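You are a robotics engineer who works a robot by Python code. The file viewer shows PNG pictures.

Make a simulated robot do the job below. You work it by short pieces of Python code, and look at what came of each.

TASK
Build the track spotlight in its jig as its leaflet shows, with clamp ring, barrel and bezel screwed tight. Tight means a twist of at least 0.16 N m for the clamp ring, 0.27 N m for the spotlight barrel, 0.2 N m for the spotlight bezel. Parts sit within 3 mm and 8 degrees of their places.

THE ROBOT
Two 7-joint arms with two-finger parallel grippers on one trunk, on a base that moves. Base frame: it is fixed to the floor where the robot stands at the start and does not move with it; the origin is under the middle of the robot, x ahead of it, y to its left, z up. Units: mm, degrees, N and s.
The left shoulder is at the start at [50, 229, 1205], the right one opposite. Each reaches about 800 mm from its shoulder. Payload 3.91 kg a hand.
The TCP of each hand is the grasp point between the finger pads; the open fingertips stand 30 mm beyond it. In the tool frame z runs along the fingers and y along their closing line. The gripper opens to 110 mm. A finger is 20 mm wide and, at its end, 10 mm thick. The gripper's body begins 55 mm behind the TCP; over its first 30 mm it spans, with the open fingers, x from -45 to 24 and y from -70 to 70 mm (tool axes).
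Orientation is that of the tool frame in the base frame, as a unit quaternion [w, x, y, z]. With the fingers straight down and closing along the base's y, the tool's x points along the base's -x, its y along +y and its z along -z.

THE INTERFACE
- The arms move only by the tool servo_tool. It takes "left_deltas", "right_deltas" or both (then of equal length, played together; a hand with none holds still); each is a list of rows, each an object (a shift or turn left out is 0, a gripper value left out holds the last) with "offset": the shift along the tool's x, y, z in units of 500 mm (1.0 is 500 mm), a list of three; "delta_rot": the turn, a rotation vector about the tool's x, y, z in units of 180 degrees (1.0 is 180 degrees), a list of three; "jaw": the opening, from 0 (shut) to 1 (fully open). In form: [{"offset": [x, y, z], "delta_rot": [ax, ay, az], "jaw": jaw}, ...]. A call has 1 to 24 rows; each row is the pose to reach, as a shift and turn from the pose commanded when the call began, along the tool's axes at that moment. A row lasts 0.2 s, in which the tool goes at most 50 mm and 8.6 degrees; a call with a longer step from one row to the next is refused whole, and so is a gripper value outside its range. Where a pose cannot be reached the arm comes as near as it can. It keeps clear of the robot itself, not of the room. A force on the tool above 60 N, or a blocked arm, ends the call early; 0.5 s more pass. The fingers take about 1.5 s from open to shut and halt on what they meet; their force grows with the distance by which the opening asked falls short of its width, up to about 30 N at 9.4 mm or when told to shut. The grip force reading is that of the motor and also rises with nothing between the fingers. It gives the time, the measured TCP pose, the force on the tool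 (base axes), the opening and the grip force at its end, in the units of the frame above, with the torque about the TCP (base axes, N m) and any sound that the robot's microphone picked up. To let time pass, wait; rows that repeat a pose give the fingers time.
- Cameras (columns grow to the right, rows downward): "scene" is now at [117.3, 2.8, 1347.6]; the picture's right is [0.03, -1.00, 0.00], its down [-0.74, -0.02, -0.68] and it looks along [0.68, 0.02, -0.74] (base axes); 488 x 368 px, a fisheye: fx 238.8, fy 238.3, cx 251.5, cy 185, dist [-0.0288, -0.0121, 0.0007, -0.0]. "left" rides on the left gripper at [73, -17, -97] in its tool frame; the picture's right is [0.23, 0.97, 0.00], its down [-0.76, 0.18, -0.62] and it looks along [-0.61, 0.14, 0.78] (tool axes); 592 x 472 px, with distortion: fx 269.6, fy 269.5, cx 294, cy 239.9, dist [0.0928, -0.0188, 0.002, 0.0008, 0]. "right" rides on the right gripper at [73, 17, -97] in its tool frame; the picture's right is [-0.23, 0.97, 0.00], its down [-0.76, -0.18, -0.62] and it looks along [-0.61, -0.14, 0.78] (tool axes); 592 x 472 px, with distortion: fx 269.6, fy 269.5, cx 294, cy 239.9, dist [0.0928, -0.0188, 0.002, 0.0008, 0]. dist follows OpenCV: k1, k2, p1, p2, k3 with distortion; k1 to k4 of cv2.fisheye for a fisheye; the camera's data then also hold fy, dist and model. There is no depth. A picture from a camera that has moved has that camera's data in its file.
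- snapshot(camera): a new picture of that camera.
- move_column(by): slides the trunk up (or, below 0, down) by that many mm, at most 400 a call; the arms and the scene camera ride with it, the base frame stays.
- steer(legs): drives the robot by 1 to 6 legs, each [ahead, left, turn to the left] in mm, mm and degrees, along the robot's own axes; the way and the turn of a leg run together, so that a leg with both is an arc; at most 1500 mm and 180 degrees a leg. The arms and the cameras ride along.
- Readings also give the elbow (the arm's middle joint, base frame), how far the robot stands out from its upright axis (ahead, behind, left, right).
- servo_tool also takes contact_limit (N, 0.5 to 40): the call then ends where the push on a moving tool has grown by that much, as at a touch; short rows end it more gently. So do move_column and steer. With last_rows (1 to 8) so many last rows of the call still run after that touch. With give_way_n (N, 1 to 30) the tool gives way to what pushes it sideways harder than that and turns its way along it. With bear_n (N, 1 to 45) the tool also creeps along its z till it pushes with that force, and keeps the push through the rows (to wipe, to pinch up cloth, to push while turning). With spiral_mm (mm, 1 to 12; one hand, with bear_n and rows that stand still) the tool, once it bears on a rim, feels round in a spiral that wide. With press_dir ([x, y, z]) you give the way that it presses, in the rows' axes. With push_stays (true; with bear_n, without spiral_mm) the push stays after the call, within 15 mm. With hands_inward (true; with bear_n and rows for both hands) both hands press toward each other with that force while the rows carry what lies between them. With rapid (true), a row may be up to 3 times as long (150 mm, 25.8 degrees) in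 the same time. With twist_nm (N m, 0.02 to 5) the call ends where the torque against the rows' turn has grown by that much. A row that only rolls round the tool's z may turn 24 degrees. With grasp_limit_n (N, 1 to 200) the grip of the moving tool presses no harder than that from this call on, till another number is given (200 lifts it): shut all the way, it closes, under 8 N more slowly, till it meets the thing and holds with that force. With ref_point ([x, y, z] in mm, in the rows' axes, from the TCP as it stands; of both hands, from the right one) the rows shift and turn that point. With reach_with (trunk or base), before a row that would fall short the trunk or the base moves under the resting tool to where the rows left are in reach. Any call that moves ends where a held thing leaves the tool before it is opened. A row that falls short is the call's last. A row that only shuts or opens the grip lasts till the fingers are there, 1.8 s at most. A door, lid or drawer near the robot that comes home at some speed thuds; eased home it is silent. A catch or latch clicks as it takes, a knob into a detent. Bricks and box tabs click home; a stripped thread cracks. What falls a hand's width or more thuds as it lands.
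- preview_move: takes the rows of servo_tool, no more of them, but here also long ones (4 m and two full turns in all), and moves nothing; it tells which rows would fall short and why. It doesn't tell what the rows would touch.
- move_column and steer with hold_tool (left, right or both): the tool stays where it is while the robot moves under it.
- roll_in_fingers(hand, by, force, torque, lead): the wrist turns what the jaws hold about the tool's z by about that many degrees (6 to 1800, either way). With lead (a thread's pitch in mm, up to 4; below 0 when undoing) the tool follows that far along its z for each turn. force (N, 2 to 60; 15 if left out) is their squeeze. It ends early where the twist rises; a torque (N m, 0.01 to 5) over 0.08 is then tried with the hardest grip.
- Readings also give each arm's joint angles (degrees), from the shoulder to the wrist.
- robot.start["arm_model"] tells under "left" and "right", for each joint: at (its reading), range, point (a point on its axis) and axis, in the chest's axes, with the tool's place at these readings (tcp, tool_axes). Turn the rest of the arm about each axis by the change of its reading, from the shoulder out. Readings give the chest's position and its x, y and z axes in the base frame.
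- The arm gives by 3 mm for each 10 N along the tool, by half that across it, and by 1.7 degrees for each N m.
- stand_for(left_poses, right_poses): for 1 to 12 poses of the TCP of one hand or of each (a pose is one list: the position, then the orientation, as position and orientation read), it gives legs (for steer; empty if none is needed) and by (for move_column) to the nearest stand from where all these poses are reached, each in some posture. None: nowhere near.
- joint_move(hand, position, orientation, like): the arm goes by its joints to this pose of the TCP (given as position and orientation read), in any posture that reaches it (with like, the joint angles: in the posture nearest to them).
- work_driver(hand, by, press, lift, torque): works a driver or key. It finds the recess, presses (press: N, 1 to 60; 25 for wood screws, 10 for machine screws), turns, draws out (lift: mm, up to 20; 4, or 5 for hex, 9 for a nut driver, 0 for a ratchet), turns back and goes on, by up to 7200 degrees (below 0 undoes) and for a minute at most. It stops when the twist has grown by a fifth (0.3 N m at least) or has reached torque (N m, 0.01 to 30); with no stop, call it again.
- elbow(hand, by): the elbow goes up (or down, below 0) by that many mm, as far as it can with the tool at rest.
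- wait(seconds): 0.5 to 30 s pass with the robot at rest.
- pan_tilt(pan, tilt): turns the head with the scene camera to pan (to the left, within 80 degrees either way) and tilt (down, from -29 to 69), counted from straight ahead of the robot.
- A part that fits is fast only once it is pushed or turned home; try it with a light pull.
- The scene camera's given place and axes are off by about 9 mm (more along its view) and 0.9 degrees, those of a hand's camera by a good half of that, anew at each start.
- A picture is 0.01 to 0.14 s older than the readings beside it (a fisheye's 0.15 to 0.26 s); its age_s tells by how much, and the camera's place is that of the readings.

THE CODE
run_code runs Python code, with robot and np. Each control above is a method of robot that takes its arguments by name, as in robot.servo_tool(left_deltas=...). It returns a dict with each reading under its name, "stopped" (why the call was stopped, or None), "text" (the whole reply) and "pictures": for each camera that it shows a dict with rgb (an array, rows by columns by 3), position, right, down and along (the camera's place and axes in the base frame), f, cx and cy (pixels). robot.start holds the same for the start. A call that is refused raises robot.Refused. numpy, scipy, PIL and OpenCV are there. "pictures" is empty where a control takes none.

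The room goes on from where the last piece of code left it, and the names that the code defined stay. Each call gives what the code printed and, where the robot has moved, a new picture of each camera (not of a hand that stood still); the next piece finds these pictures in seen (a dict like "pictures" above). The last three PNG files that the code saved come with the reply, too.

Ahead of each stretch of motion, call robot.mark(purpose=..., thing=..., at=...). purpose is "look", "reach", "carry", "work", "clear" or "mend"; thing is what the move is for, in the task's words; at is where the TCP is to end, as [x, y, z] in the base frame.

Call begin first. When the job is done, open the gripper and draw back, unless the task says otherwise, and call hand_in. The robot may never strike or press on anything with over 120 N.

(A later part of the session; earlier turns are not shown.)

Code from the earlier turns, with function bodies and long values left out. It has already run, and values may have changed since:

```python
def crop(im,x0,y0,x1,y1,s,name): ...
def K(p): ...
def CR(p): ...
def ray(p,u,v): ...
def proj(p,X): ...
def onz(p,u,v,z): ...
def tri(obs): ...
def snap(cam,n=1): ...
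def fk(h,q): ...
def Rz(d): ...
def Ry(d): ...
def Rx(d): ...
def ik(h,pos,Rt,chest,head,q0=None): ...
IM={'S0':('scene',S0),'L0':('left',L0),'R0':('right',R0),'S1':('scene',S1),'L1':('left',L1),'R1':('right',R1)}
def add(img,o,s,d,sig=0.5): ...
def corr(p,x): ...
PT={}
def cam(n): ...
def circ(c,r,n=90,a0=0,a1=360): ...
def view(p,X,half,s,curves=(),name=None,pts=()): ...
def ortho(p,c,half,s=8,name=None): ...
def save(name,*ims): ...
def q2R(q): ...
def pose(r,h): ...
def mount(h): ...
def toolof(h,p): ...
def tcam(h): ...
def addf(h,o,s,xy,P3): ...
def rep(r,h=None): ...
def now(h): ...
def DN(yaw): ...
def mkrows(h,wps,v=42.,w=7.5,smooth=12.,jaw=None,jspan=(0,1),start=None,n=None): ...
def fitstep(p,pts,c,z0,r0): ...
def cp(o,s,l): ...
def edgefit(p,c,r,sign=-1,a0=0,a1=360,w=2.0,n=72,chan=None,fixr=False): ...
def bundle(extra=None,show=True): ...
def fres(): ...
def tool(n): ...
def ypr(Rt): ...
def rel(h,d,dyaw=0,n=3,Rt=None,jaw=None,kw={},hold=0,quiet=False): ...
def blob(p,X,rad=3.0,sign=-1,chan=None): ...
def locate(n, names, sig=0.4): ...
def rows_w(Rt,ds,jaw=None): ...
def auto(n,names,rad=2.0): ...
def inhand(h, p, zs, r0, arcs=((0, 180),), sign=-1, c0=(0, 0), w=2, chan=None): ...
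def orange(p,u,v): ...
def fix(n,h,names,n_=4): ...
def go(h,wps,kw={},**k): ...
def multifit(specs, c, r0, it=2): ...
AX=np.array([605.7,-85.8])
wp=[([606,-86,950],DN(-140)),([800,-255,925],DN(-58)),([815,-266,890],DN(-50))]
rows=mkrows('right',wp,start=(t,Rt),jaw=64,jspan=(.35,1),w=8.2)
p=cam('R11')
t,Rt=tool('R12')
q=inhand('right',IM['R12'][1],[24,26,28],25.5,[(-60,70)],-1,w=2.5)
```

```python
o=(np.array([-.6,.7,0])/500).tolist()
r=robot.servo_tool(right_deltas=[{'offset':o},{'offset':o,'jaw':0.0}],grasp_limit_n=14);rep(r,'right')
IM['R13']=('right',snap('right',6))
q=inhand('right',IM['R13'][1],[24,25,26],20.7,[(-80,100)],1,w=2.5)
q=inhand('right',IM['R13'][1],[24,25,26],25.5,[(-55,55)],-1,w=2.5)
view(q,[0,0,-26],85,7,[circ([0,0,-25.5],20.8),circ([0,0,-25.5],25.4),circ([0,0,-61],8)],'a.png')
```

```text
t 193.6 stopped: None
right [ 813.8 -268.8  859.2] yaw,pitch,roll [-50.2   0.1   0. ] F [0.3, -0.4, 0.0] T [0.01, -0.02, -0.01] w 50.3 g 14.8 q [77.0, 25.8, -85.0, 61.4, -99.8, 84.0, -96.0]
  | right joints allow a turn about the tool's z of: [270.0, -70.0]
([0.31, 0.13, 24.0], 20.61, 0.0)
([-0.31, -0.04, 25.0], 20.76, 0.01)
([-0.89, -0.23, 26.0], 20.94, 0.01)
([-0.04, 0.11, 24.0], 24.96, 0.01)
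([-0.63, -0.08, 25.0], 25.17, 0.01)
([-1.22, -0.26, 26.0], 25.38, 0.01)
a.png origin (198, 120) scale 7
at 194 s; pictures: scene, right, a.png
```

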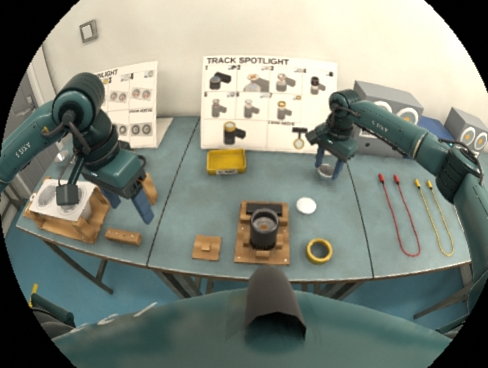

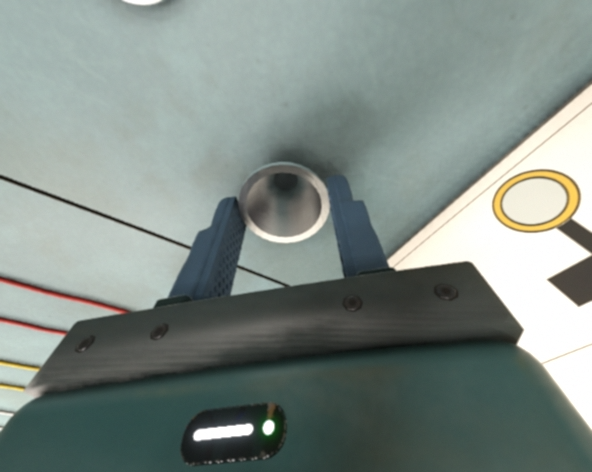

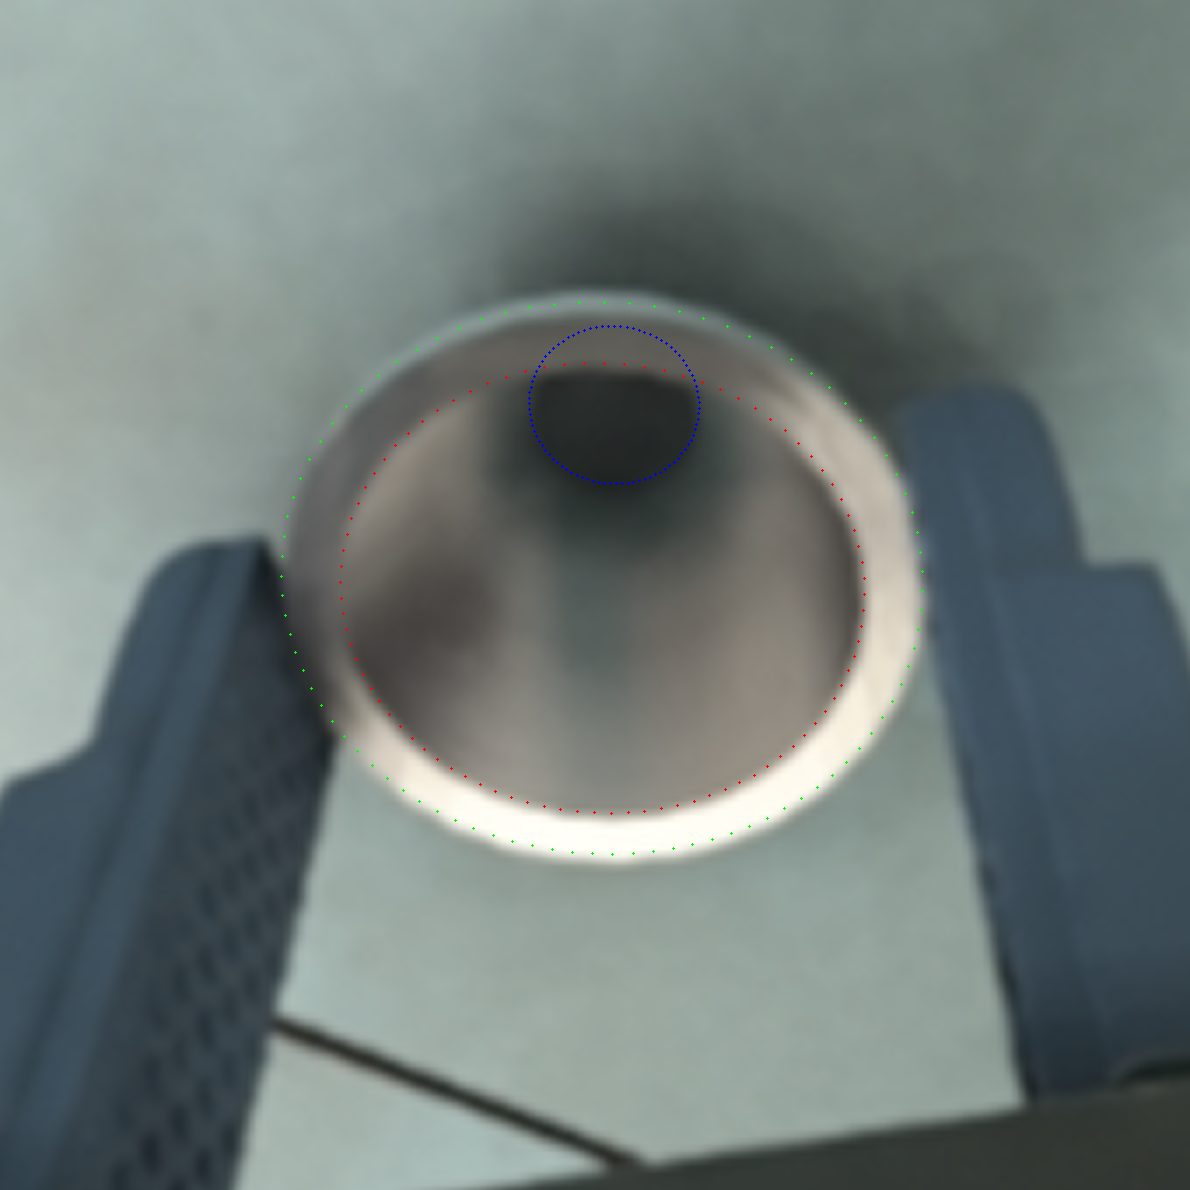

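```python
robot.mark(purpose="carry",thing="reflector",at=[605.7,-85.8,930])
t0=(tool('R13')[0]+pose(r,'right')[0]+tool('R12')[0])/3;print(t0)
r=go('right',[([812,-267,905],DN(-48)),([690,-160,985],DN(-30)),([605,-85.5,985],DN(-20)),([605,-85.5,946],DN(-20))],start=(t0,DN(-50.2)),v=38)
t,Rt=fix('R14','right',['sA','sB','sD'],6)
q=inhand('right',IM['R14'][1],[25,26],20.7,[(-80,100)],1,w=2.5)
view(cam('R14'),[605,-85.5,900],150,4,[circ([*AX,900.3],25.8),circ([*AX,892.3],29)],'a.png',pts=[PT[k] for k in ['sA','sB','sC','sD']])
```

```text
[ 813.5 -268.5  859.2]
12 rows; preview: every row is in reach
t 196.4 stopped: None
right [605.7 -84.1 944.4] yaw,pitch,roll [-19.9   0.   -0.2] F [0.3, 0.0, -0.6] T [0.03, 0.0, 0.01] w 50.3 g 14.3 q [82.7, 18.7, -84.6, 108.8, -95.6, 95.3, -72.4]
  | right joints allow a turn about the tool's z of: [250.0, -100.0]
R14 dev [1.52, -0.34, 0.17, 0.01, 0.04, 0.03] res [0.1, -0.2, -0.1, 0.1, 0.1, -0.0]
R14 tool [605.56, -84.63, 944.79] [-19.9   0.1  -0.2] to axis [0.14, -1.17]
([0.01, -0.05, 25.0], 20.89, 0.01)
([-0.61, -0.22, 26.0], 21.04, 0.01)
a.png origin (133, 39) scale 4
at 196 s; pictures: scene, right, a.png
```

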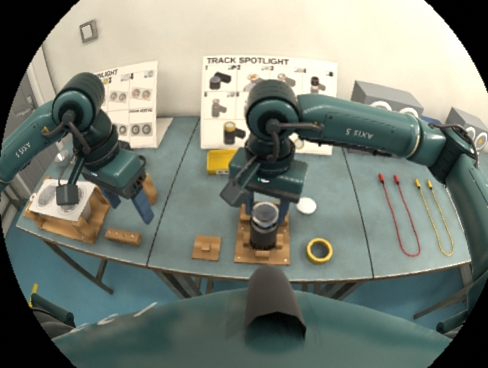

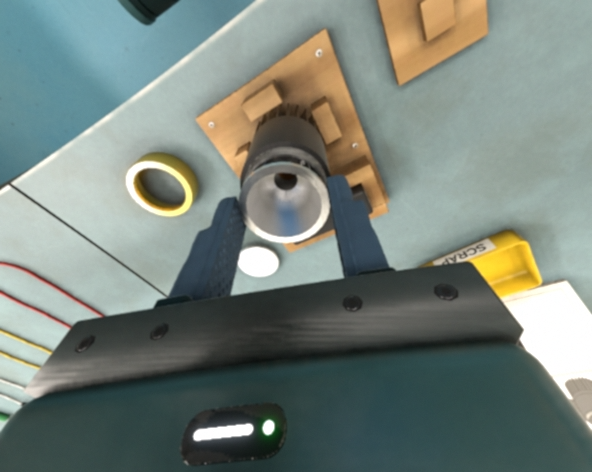

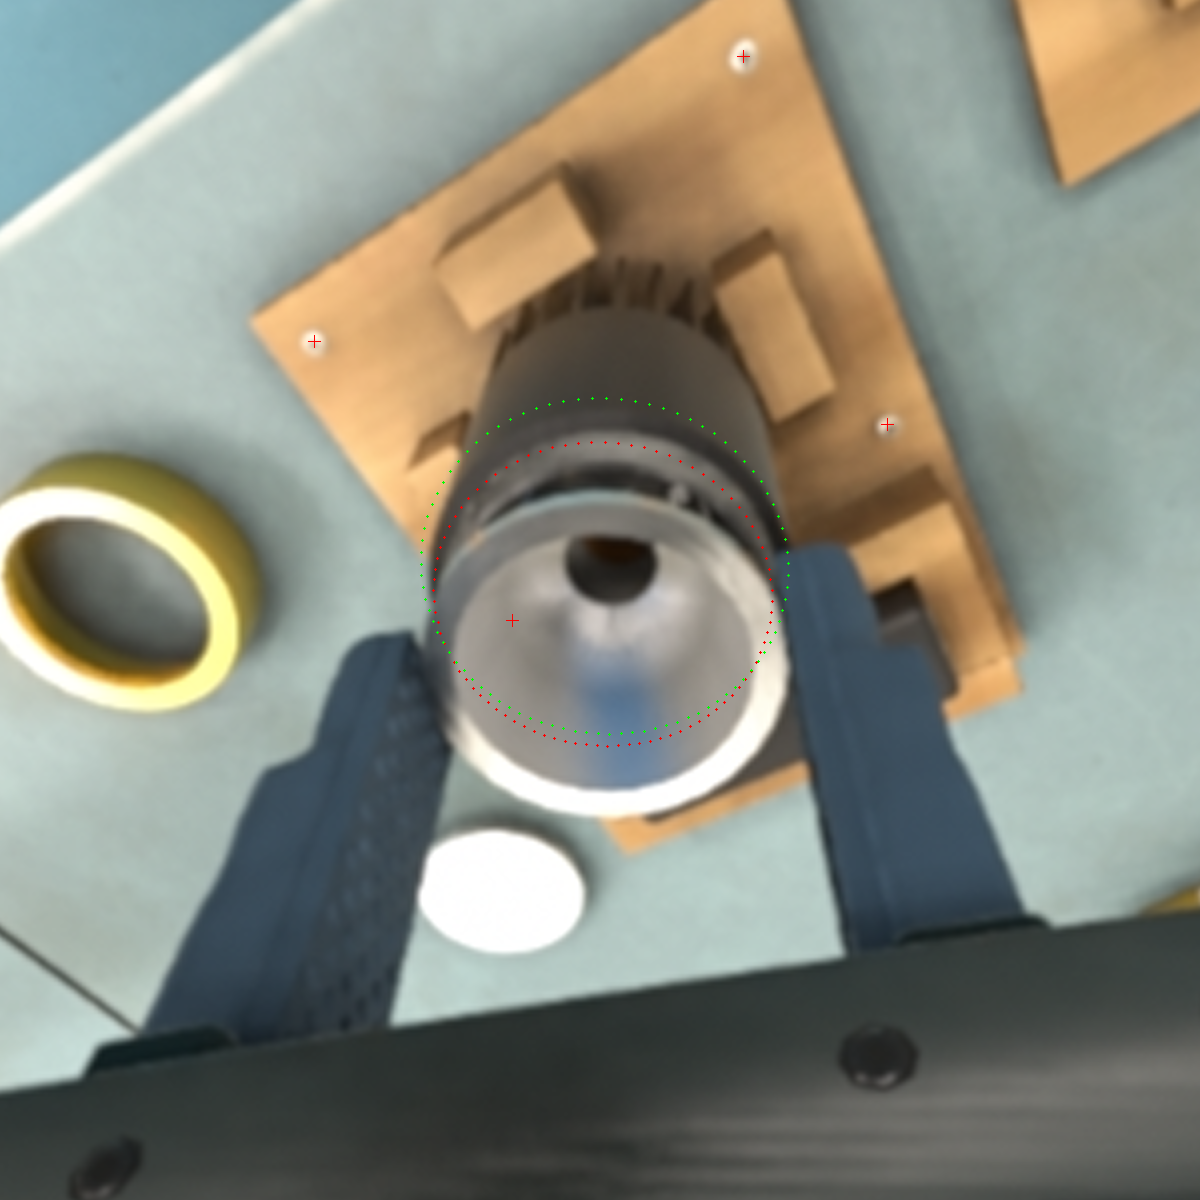

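```python
for z in (900,902):
  for n,arc in [('R10',70),('R14',35)]:
    p=cam(n);a=np.degrees(np.arctan2(*(p['position'][:2]-AX)[::-1]));print(z,n,round(a),edgefit(p,[*AX,z],23.4,1,a0=a-arc,a1=a+arc,w=2.2,fixr=True)[:3],edgefit(p,[*AX,z-8],26,-1,a0=a-arc,a1=a+arc,w=2.2,fixr=True)[:3])
save('a.png',*[ortho(cam(n),[*AX,900.5],36,9) for n in ['R10','R14']])
save('b.png',*[view(cam(n),[*AX,900],75,4.8,[circ([*AX,900.5],23.4),circ([*AX,892.5],29),circ([*AX,892.5],26)]) for n in ['R10','R14']])
```

```text
900 R10 13 (array([607.1, -85.1, 900. ]), np.float64(23.41), 0.22) (array([605.8, -85.6, 892. ]), np.float64(26.0), 0.11)
900 R14 143 (array([607.6, -84.6, 900. ]), np.float64(23.4), 0.44) (array([607.8, -85.8, 892. ]), np.float64(26.0), 0.0)
902 R10 13 (array([608.2, -84.8, 902. ]), np.float64(23.4), 0.2) (array([606.7, -85.4, 894. ]), np.float64(26.0), 0.1)
902 R14 143 (array([606.9, -84.2, 902. ]), np.float64(23.4), 0.42) (array([607.3, -85.4, 894. ]), np.float64(26.0), 0.0)
at 196 s; pictures: a.png, b.png
```

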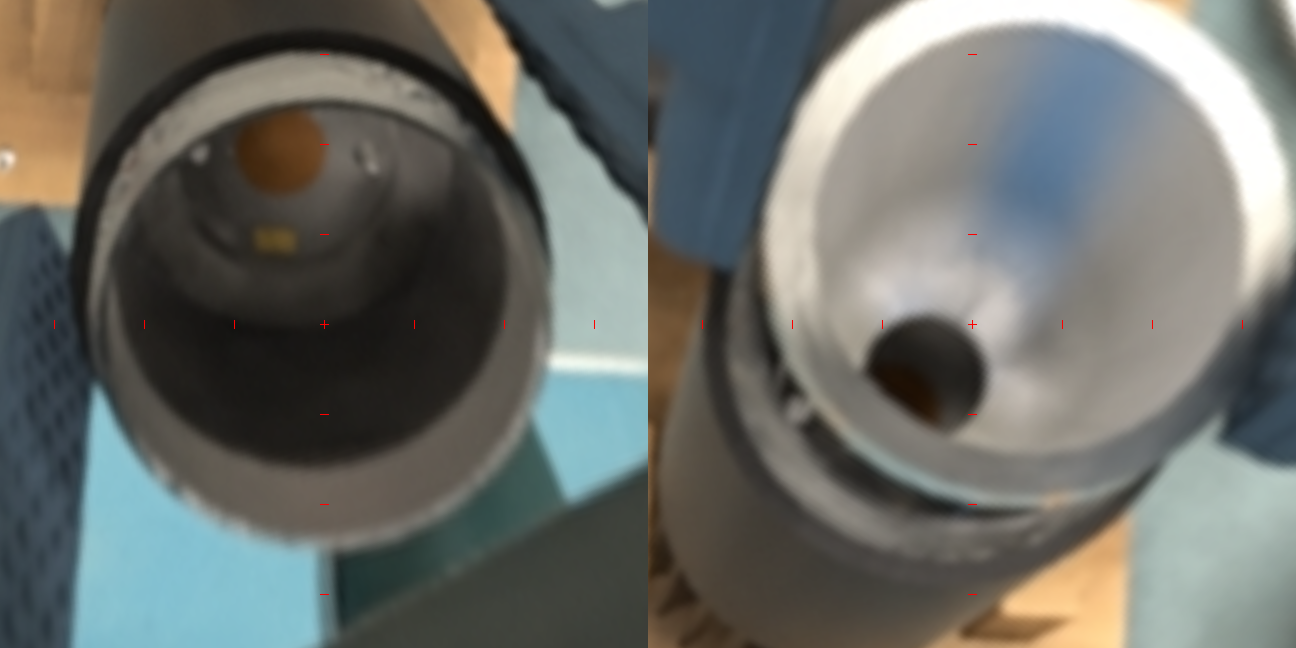

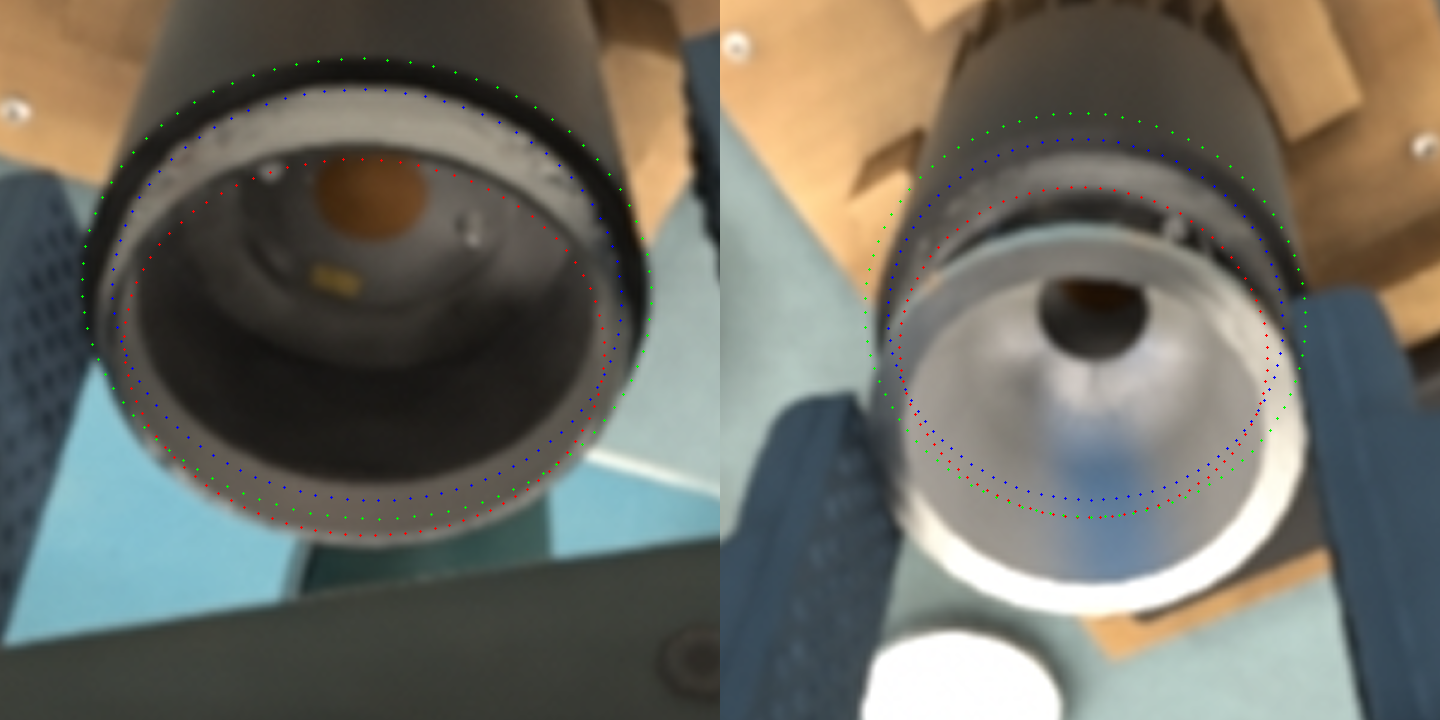

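```python
AT=np.array([606.9,-85.3])
r=robot.servo_tool(right_deltas=rows_w(Rt,[(.9,-.4,z) for z in (-3,-7,-10.5,-13,-15,-17,-19)]),contact_limit=3);rep(r,'right')
t,Rt=fix('R15','right',['sA','sB','sD'],6)
q=inhand('right',IM['R15'][1],[25,26],20.7,[(-80,100)],1,w=2.5)
view(cam('R15'),[*AT,900],80,7,[],'a.png')
```

```text
t 198.0 stopped: stopped in row 6 (right hand): the force on the tool changed by as much as was asked; the commanded pose now lies on the row's line, as far along as the tool got
right [607.4 -87.1 933.8] yaw,pitch,roll [-20.    0.1  -0.3] F [0.2, -0.6, 1.2] T [0.05, -0.02, 0.0] w 50.3 g 14.4 q [81.7, 19.1, -85.6, 108.5, -96.9, 94.4, -73.1]
  | right joints allow a turn about the tool's z of: [250.0, -100.0]
  | stopped in row 6 (right hand): the force on the tool changed by as much as was asked; the commanded pose now lies on the row's line, as far along as the tool got
R15 dev [0.3, -0.02, 0.78, -0.01, 0.01, 0.02] res [0.2, -0.1, 0.0, 0.1, -0.1, 0.0]
R15 tool [607.58, -86.73, 933.9] [-20.    0.1  -0.3] to axis [-1.88, 0.93]
([-0.15, -0.04, 25.0], 20.86, 0.01)
([-0.74, -0.22, 26.0], 21.02, 0.02)
a.png origin (205, 116) scale 7
at 198 s; pictures: scene, right, a.png
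```

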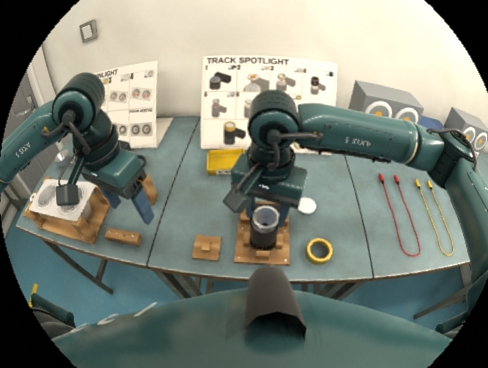

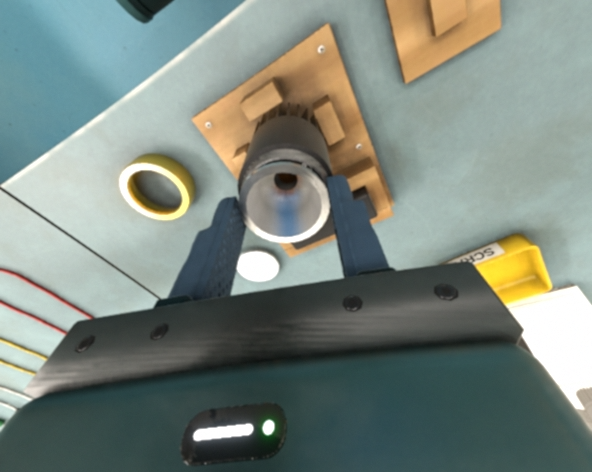

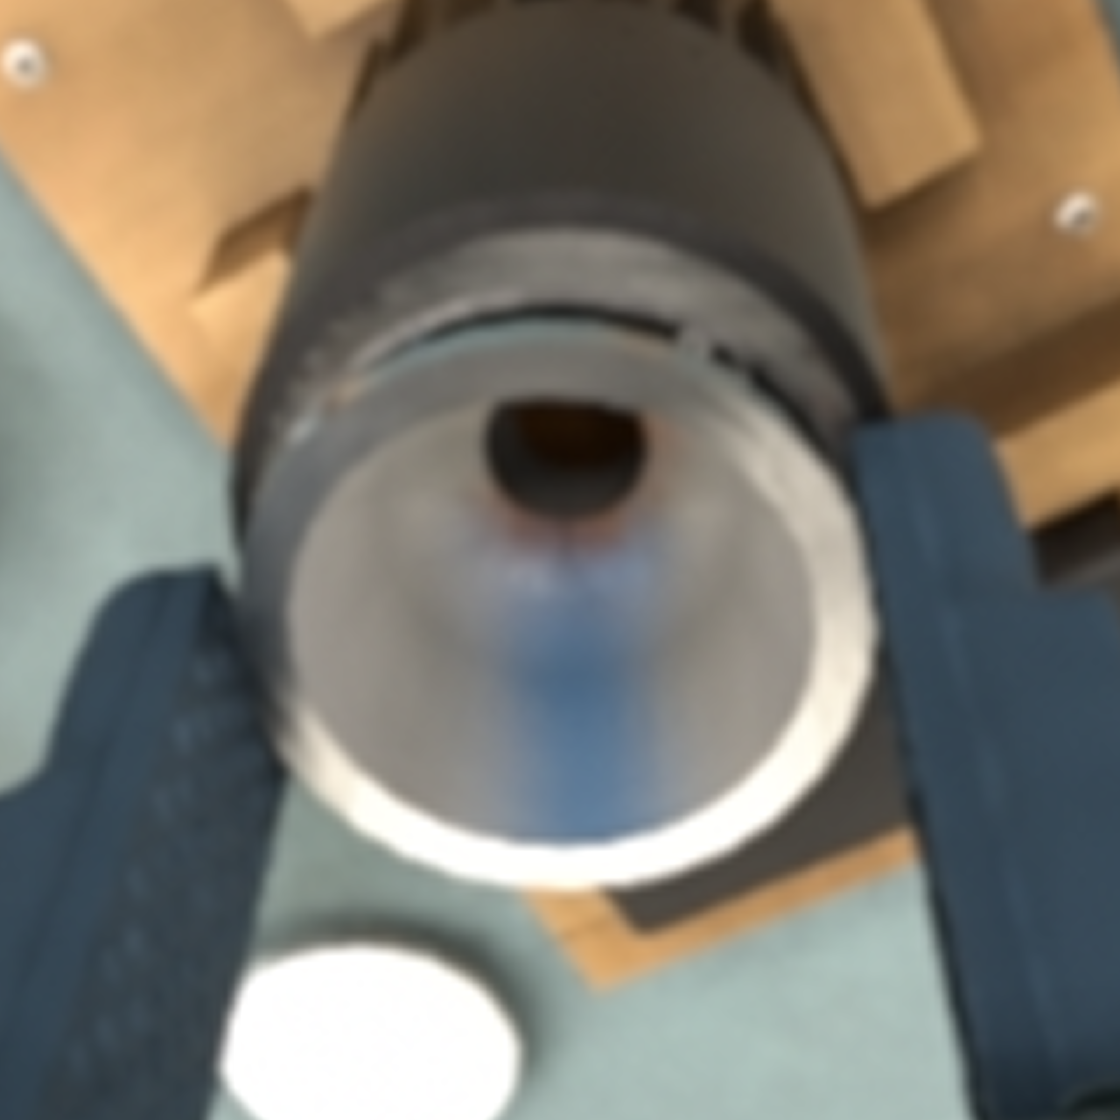

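```python
r=robot.servo_tool(right_deltas=rows_w(Rt,[(-1.6,1.4,.5),(-1.6,1.4,-1),(-1.6,1.4,-2.5),(-1.6,1.4,-4),(-1.6,1.4,-5.5),(-1.6,1.4,-7)]),contact_limit=3);rep(r,'right')
t,Rt=fix('R16','right',['sA','sB','sD'],6)
q=inhand('right',IM['R16'][1],[25,26],20.7,[(-80,100)],1,w=2.5)
view(cam('R16'),[*AT,900],80,7,[],'a.png')
```

```text
t 199.5 stopped: stopped in row 5 (right hand): the force on the tool changed by as much as was asked; the commanded pose now lies on the row's line, as far along as the tool got
right [605.1 -84.3 932.1] yaw,pitch,roll [-20.    0.1  -0.3] F [0.0, -0.1, 0.0] T [-0.02, 0.0, 0.02] w 50.3 g 14.8 q [81.6, 18.9, -85.6, 108.8, -96.9, 94.4, -72.5]
  | right joints allow a turn about the tool's z of: [250.0, -100.0]
  | stopped in row 5 (right hand): the force on the tool changed by as much as was asked; the commanded pose now lies on the row's line, as far along as the tool got
R16 dev [0.73, 0.27, 0.53, -0.02, 0.03, 0.03] res [0.1, -0.1, -0.0, 0.1, -0.0, 0.1]
R16 tool [604.97, -85.28, 933.53] [-20.    0.   -0.3] to axis [0.73, -0.52]
([-0.08, -0.03, 25.0], 20.87, 0.0)
([-0.7, -0.21, 26.0], 21.02, 0.01)
a.png origin (206, 121) scale 7
at 199 s; pictures: scene, a.png
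```

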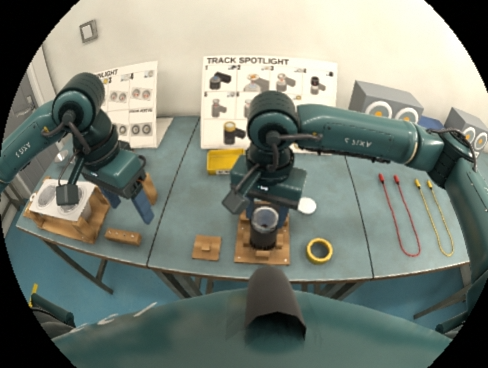

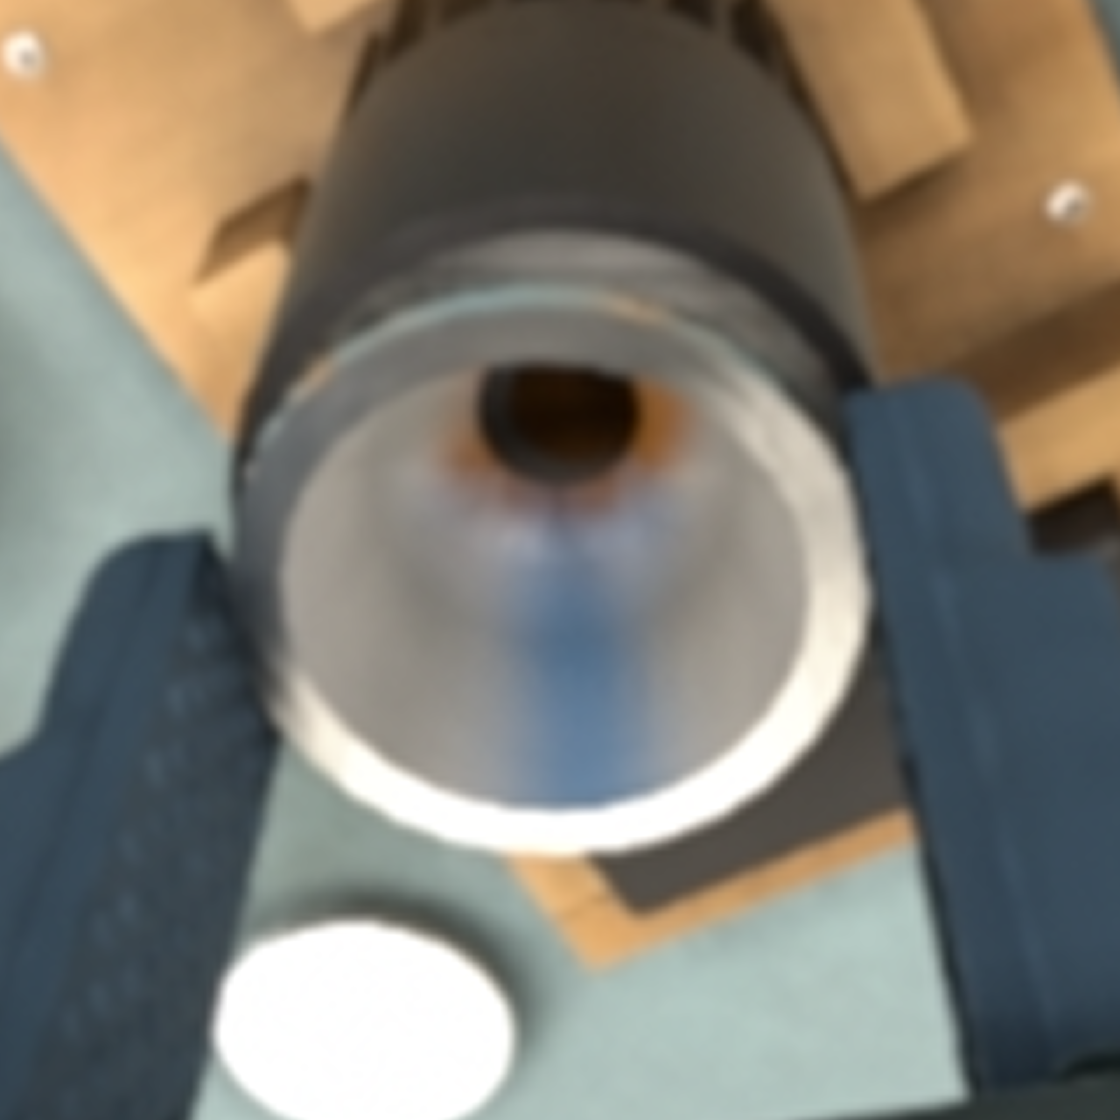

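```python
r=robot.servo_tool(right_deltas=rows_w(Rt,[(1.1,.3,0)]),contact_limit=3);rep(r,'right')
t,Rt=fix('R17','right',['sA','sB','sD'],6);print(t+Rt@[-.5,-.15,25.7])
save('a.png',*[view(cam(n),[*AT,900],65,5.5,[circ([*AT,893.8],26),circ([*AT,893.8],29)]) for n in ['R16','R17']])
```

```text
t 200.1 stopped: None
right [605.1 -85.8 933.5] yaw,pitch,roll [-20.    0.1  -0.3] F [-0.1, 0.2, -0.8] T [0.02, 0.01, -0.01] w 50.3 g 14.7 q [81.7, 18.9, -85.6, 108.5, -96.9, 94.4, -72.8]
  | right joints allow a turn about the tool's z of: [250.0, -100.0]
R17 dev [0.87, -0.48, -0.07, 0.02, 0.03, 0.03] res [0.1, -0.2, -0.1, 0.1, 0.2, 0.0]
R17 tool [606.5, -85.27, 933.64] [-20.    0.1  -0.3] to axis [-0.8, -0.53]
[606.9 -85.7 907.9]
at 200 s; pictures: scene, a.png
```

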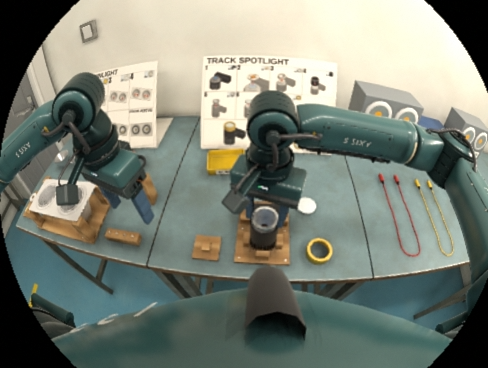

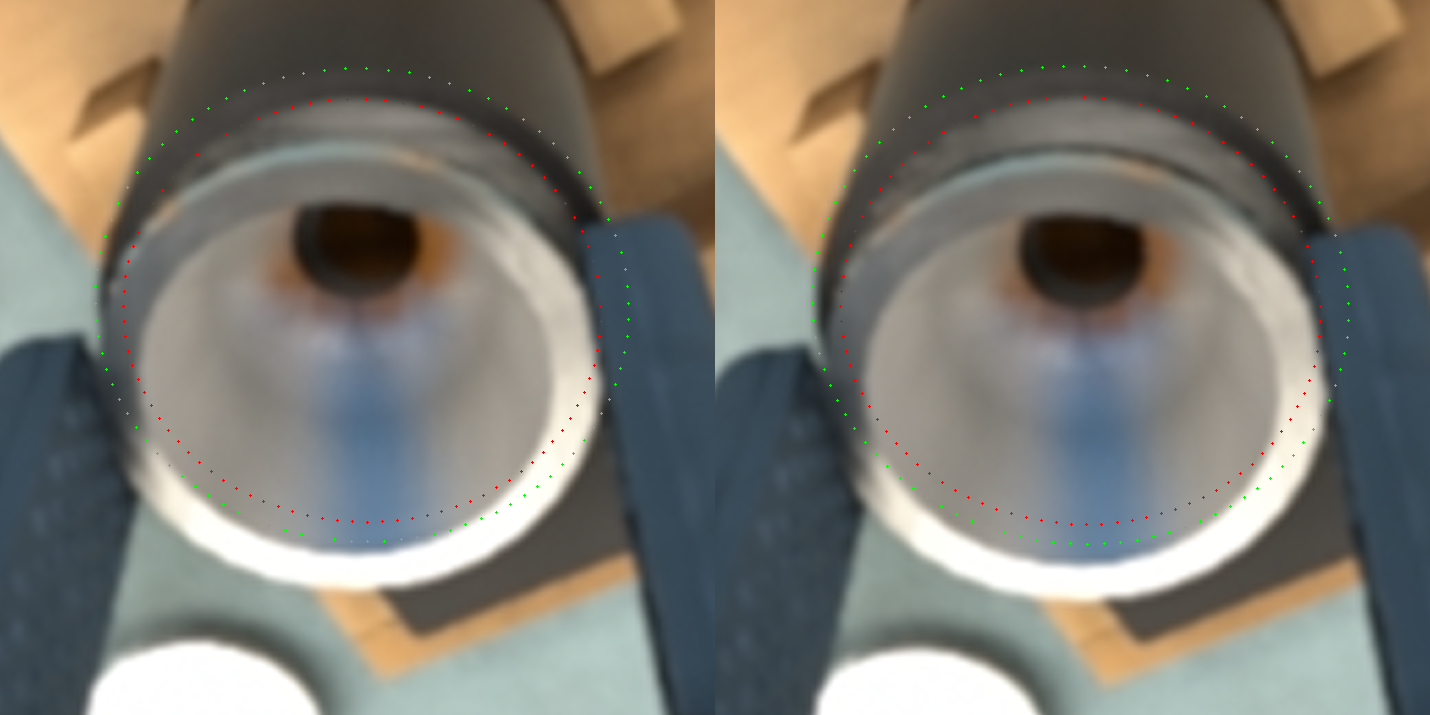

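```python
robot.mark(purpose="clear",thing="reflector",at=[606.5,-85.3,933.6])
r=robot.servo_tool(right_deltas=[{'jaw':63/110}]);rep(r,'right')
t,Rt=fix('R18','right',['sA','sB','sD'],6);p=cam('R18')
for z in (902,904,906,908): print(edgefit(p,[*AT,z],20.9,1,a0=-130,a1=50,w=2.5)[:3],edgefit(p,[*AT,z],25.35,-1,a0=-110,a1=40,w=2.5)[:3])
view(p,[*AT,900],70,8,[circ([*AT,904],25.35)],'a.png')
```

```text
t 200.6 stopped: None
right [605.2 -85.8 933.6] yaw,pitch,roll [-20.    0.1  -0.3] F [0.1, 0.4, -0.1] T [0.03, -0.02, -0.01] w 62.9 g 0.1 q [81.7, 18.9, -85.6, 108.5, -96.9, 94.4, -72.8]
  | right joints allow a turn about the tool's z of: [250.0, -100.0]
R18 dev [0.87, -0.41, -0.12, 0.02, 0.03, 0.03] res [0.1, -0.2, -0.1, -0.0, 0.1, 0.1]
R18 tool [606.65, -85.29, 933.74] [-20.    0.1  -0.3] to axis [-0.95, -0.51]
(array([608.2, -86.7, 902. ]), np.float64(21.29), 0.01) (array([608.6, -86.9, 902. ]), np.float64(25.98), 0.01)
(array([607.2, -86. , 904. ]), np.float64(20.97), 0.01) (array([607.6, -86.1, 904. ]), np.float64(25.59), 0.0)
(array([606.2, -85.2, 906. ]), np.float64(20.66), 0.01) (array([606.6, -85.4, 906. ]), np.float64(25.21), 0.01)
(array([605.2, -84.5, 908. ]), np.float64(20.34), 0.01) (array([605.6, -84.7, 908. ]), np.float64(24.83), 0.01)
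a.png origin (214, 129) scale 8
at 201 s; pictures: scene, right, a.png
```

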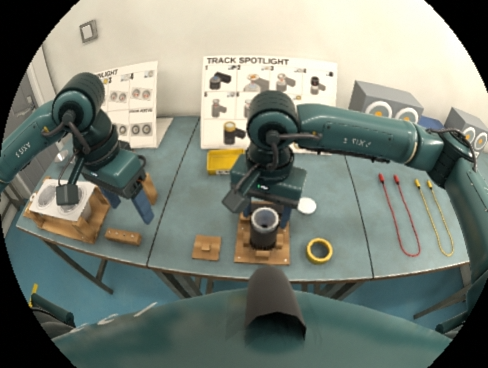

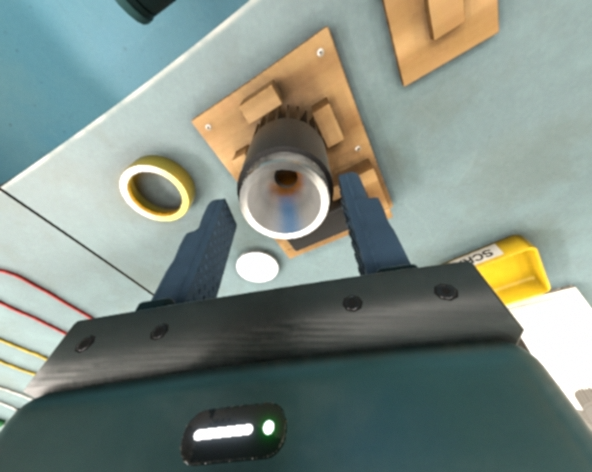

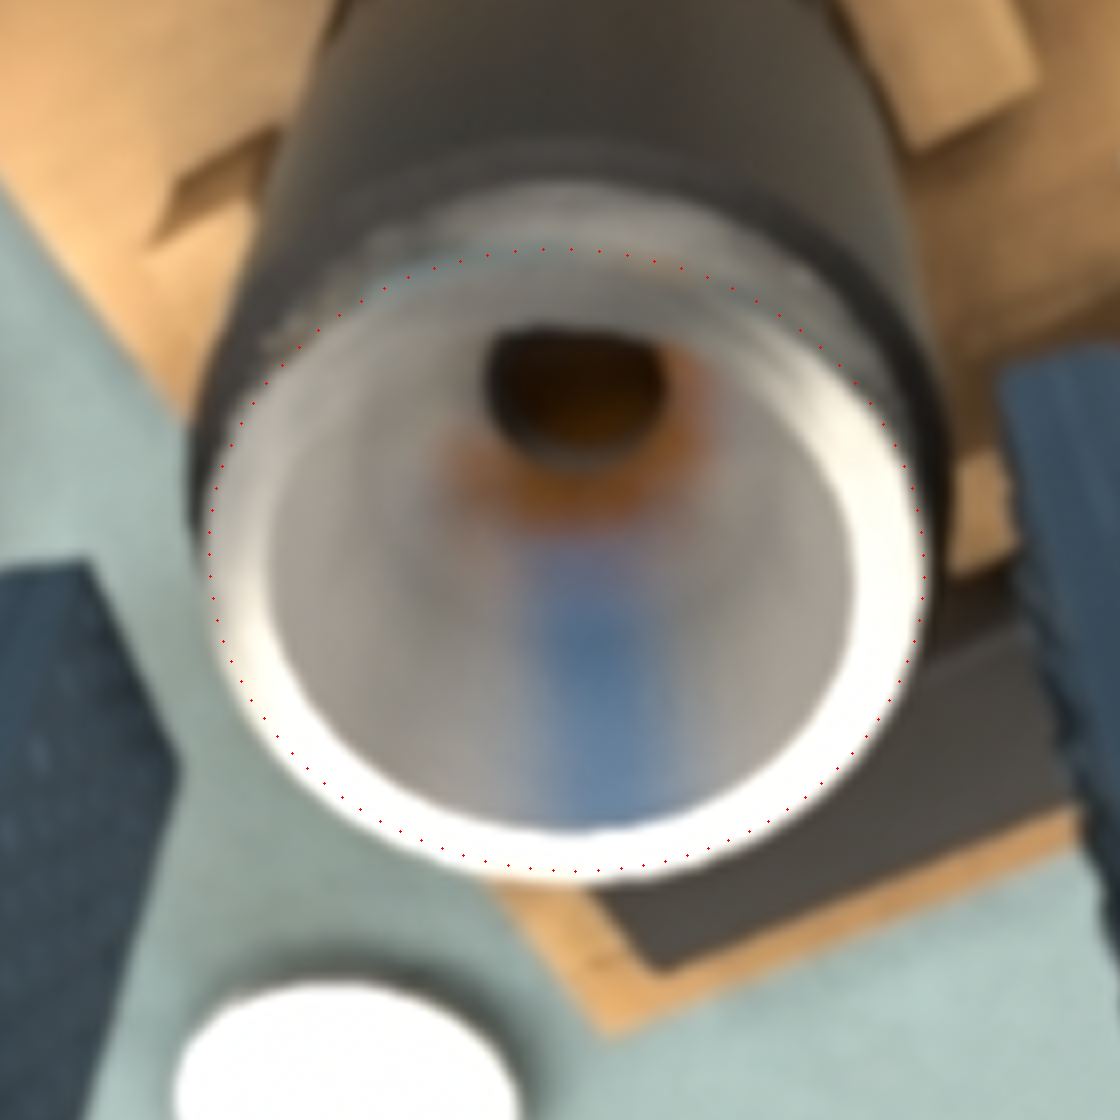

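```python
robot.mark(purpose="reach",thing="diffuser",at=[712,-200,831])
r=go('right',[([607,-86,960],DN(-22)),([712,-200,945],DN(-45)),([712,-200,852],DN(-50))],start=tool('R18'),v=40)
IM['R19']=('right',snap('right',6));p=cam('R19')
view(p,[712,-200,805],150,4,[circ([712.4,-199.8,805.2],25.4)],'a.png',pts=[PT[k] for k in ['sA','sB','sC','sD']])
```

```text
9 rows; preview: every row is in reach
t 202.9 stopped: None
right [ 710.8 -201.8  851.3] yaw,pitch,roll [-50.2  -0.2   0.1] F [0.1, 0.0, -0.4] T [-0.01, 0.02, 0.02] w 62.9 g 0.0 q [74.0, 31.7, -86.9, 92.0, -103.9, 85.0, -71.4]
  | right joints allow a turn about the tool's z of: [250.0, -100.0]
a.png origin (137, 37) scale 4
at 203 s; pictures: scene, right, a.png
```

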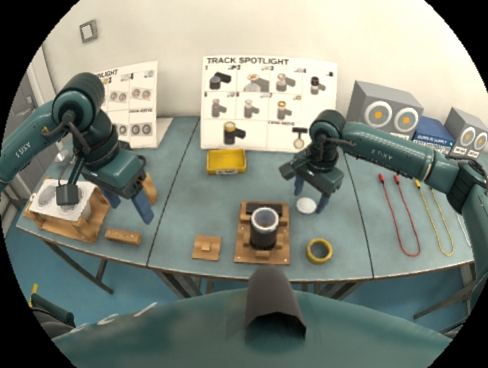

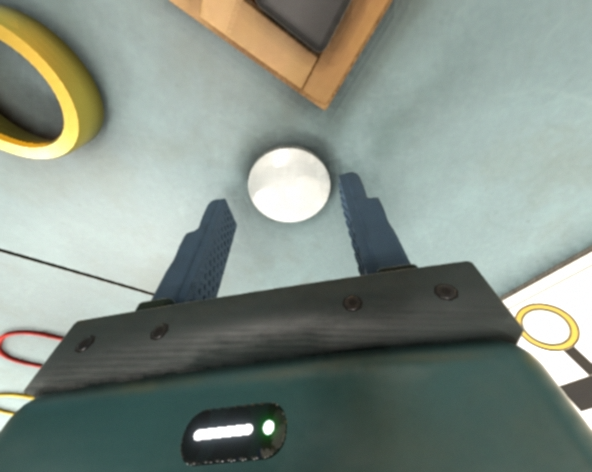

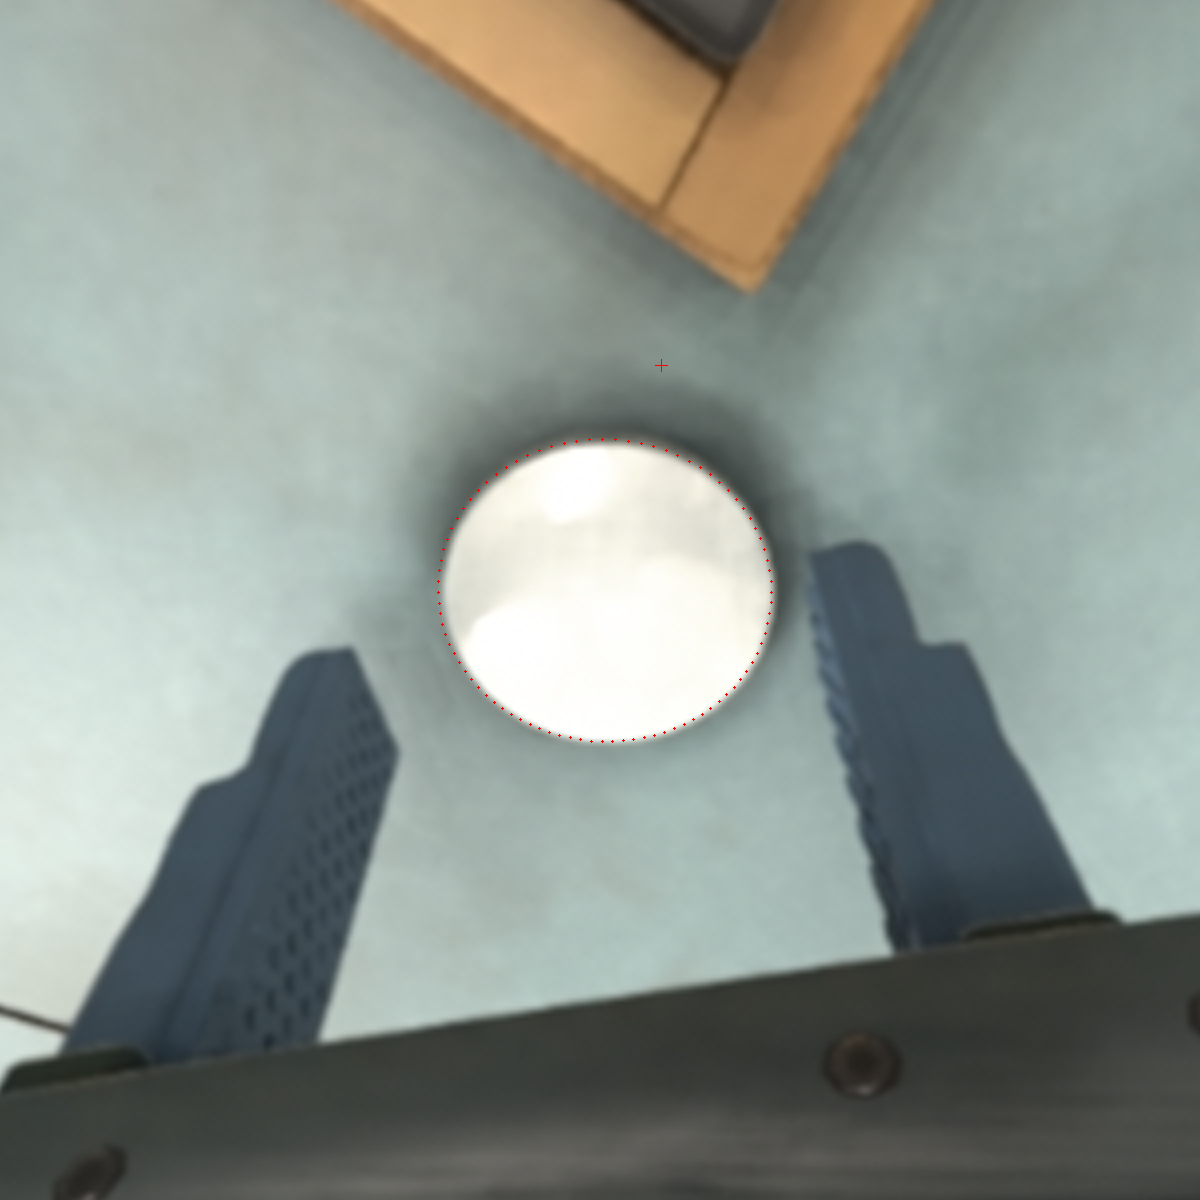

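```python
t,Rt=tool('R19');print(t,ypr(Rt))
q=inhand('right',IM['R19'][1],[45,47,49],25.3,[(0,360)],-1,w=3,c0=(0,2))
c=edgefit(cam('R19'),[712.4,-199.8,805.2],25.3,-1)[:3];print(c,c[0]-t)
```

```text
[ 710.9 -201.5  850.7] [-50.1  -0.2   0.1]
([0.14, 2.61, 45.0], 25.09, 0.01)
([-0.89, 2.33, 47.0], 25.43, 0.01)
([-1.93, 2.06, 49.0], 25.77, 0.0)
(array([ 713. , -199.8,  805.2]), np.float64(25.18), 0.09) [  2.2   1.6 -45.5]
at 203 s; pictures: none, as the robot has not moved
```

```python
d=Rt@np.array([-.4,2.5,20.2])
r=rel('right',d,n=4,Rt=Rt,jaw=58,kw=dict(contact_limit=4))
IM['R20']=('right',snap('right',6));t,Rt=tool('R20');print(t,ypr(Rt))
q=inhand('right',IM['R20'][1],[24,25,26,27],25.3,[(0,360)],-1,w=2.5)
view(q,[0,0,-26],85,7,[circ([0,0,-26],25.3)],'a.png')
```

```text
t 204.3 stopped: None
right [ 714.6 -198.1  831.6] yaw,pitch,roll [-50.    0.1   0. ] F [0.2, -0.2, -0.1] T [-0.01, 0.03, 0.0] w 58.3 g 0.0 q [72.4, 30.2, -87.8, 89.2, -105.1, 83.1, -72.4]
  | right joints allow a turn about the tool's z of: [270.0, -100.0]
[ 713.7 -197.6  831.5] [-49.9   0.    0. ]
([0.76, -1.92, 24.0], 24.81, 0.01)
([0.16, -2.11, 25.0], 25.0, 0.01)
([-0.43, -2.31, 26.0], 25.19, 0.01)
([-1.04, -2.5, 27.0], 25.39, 0.01)
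a.png origin (198, 120) scale 7
at 204 s; pictures: scene, right, a.png
```

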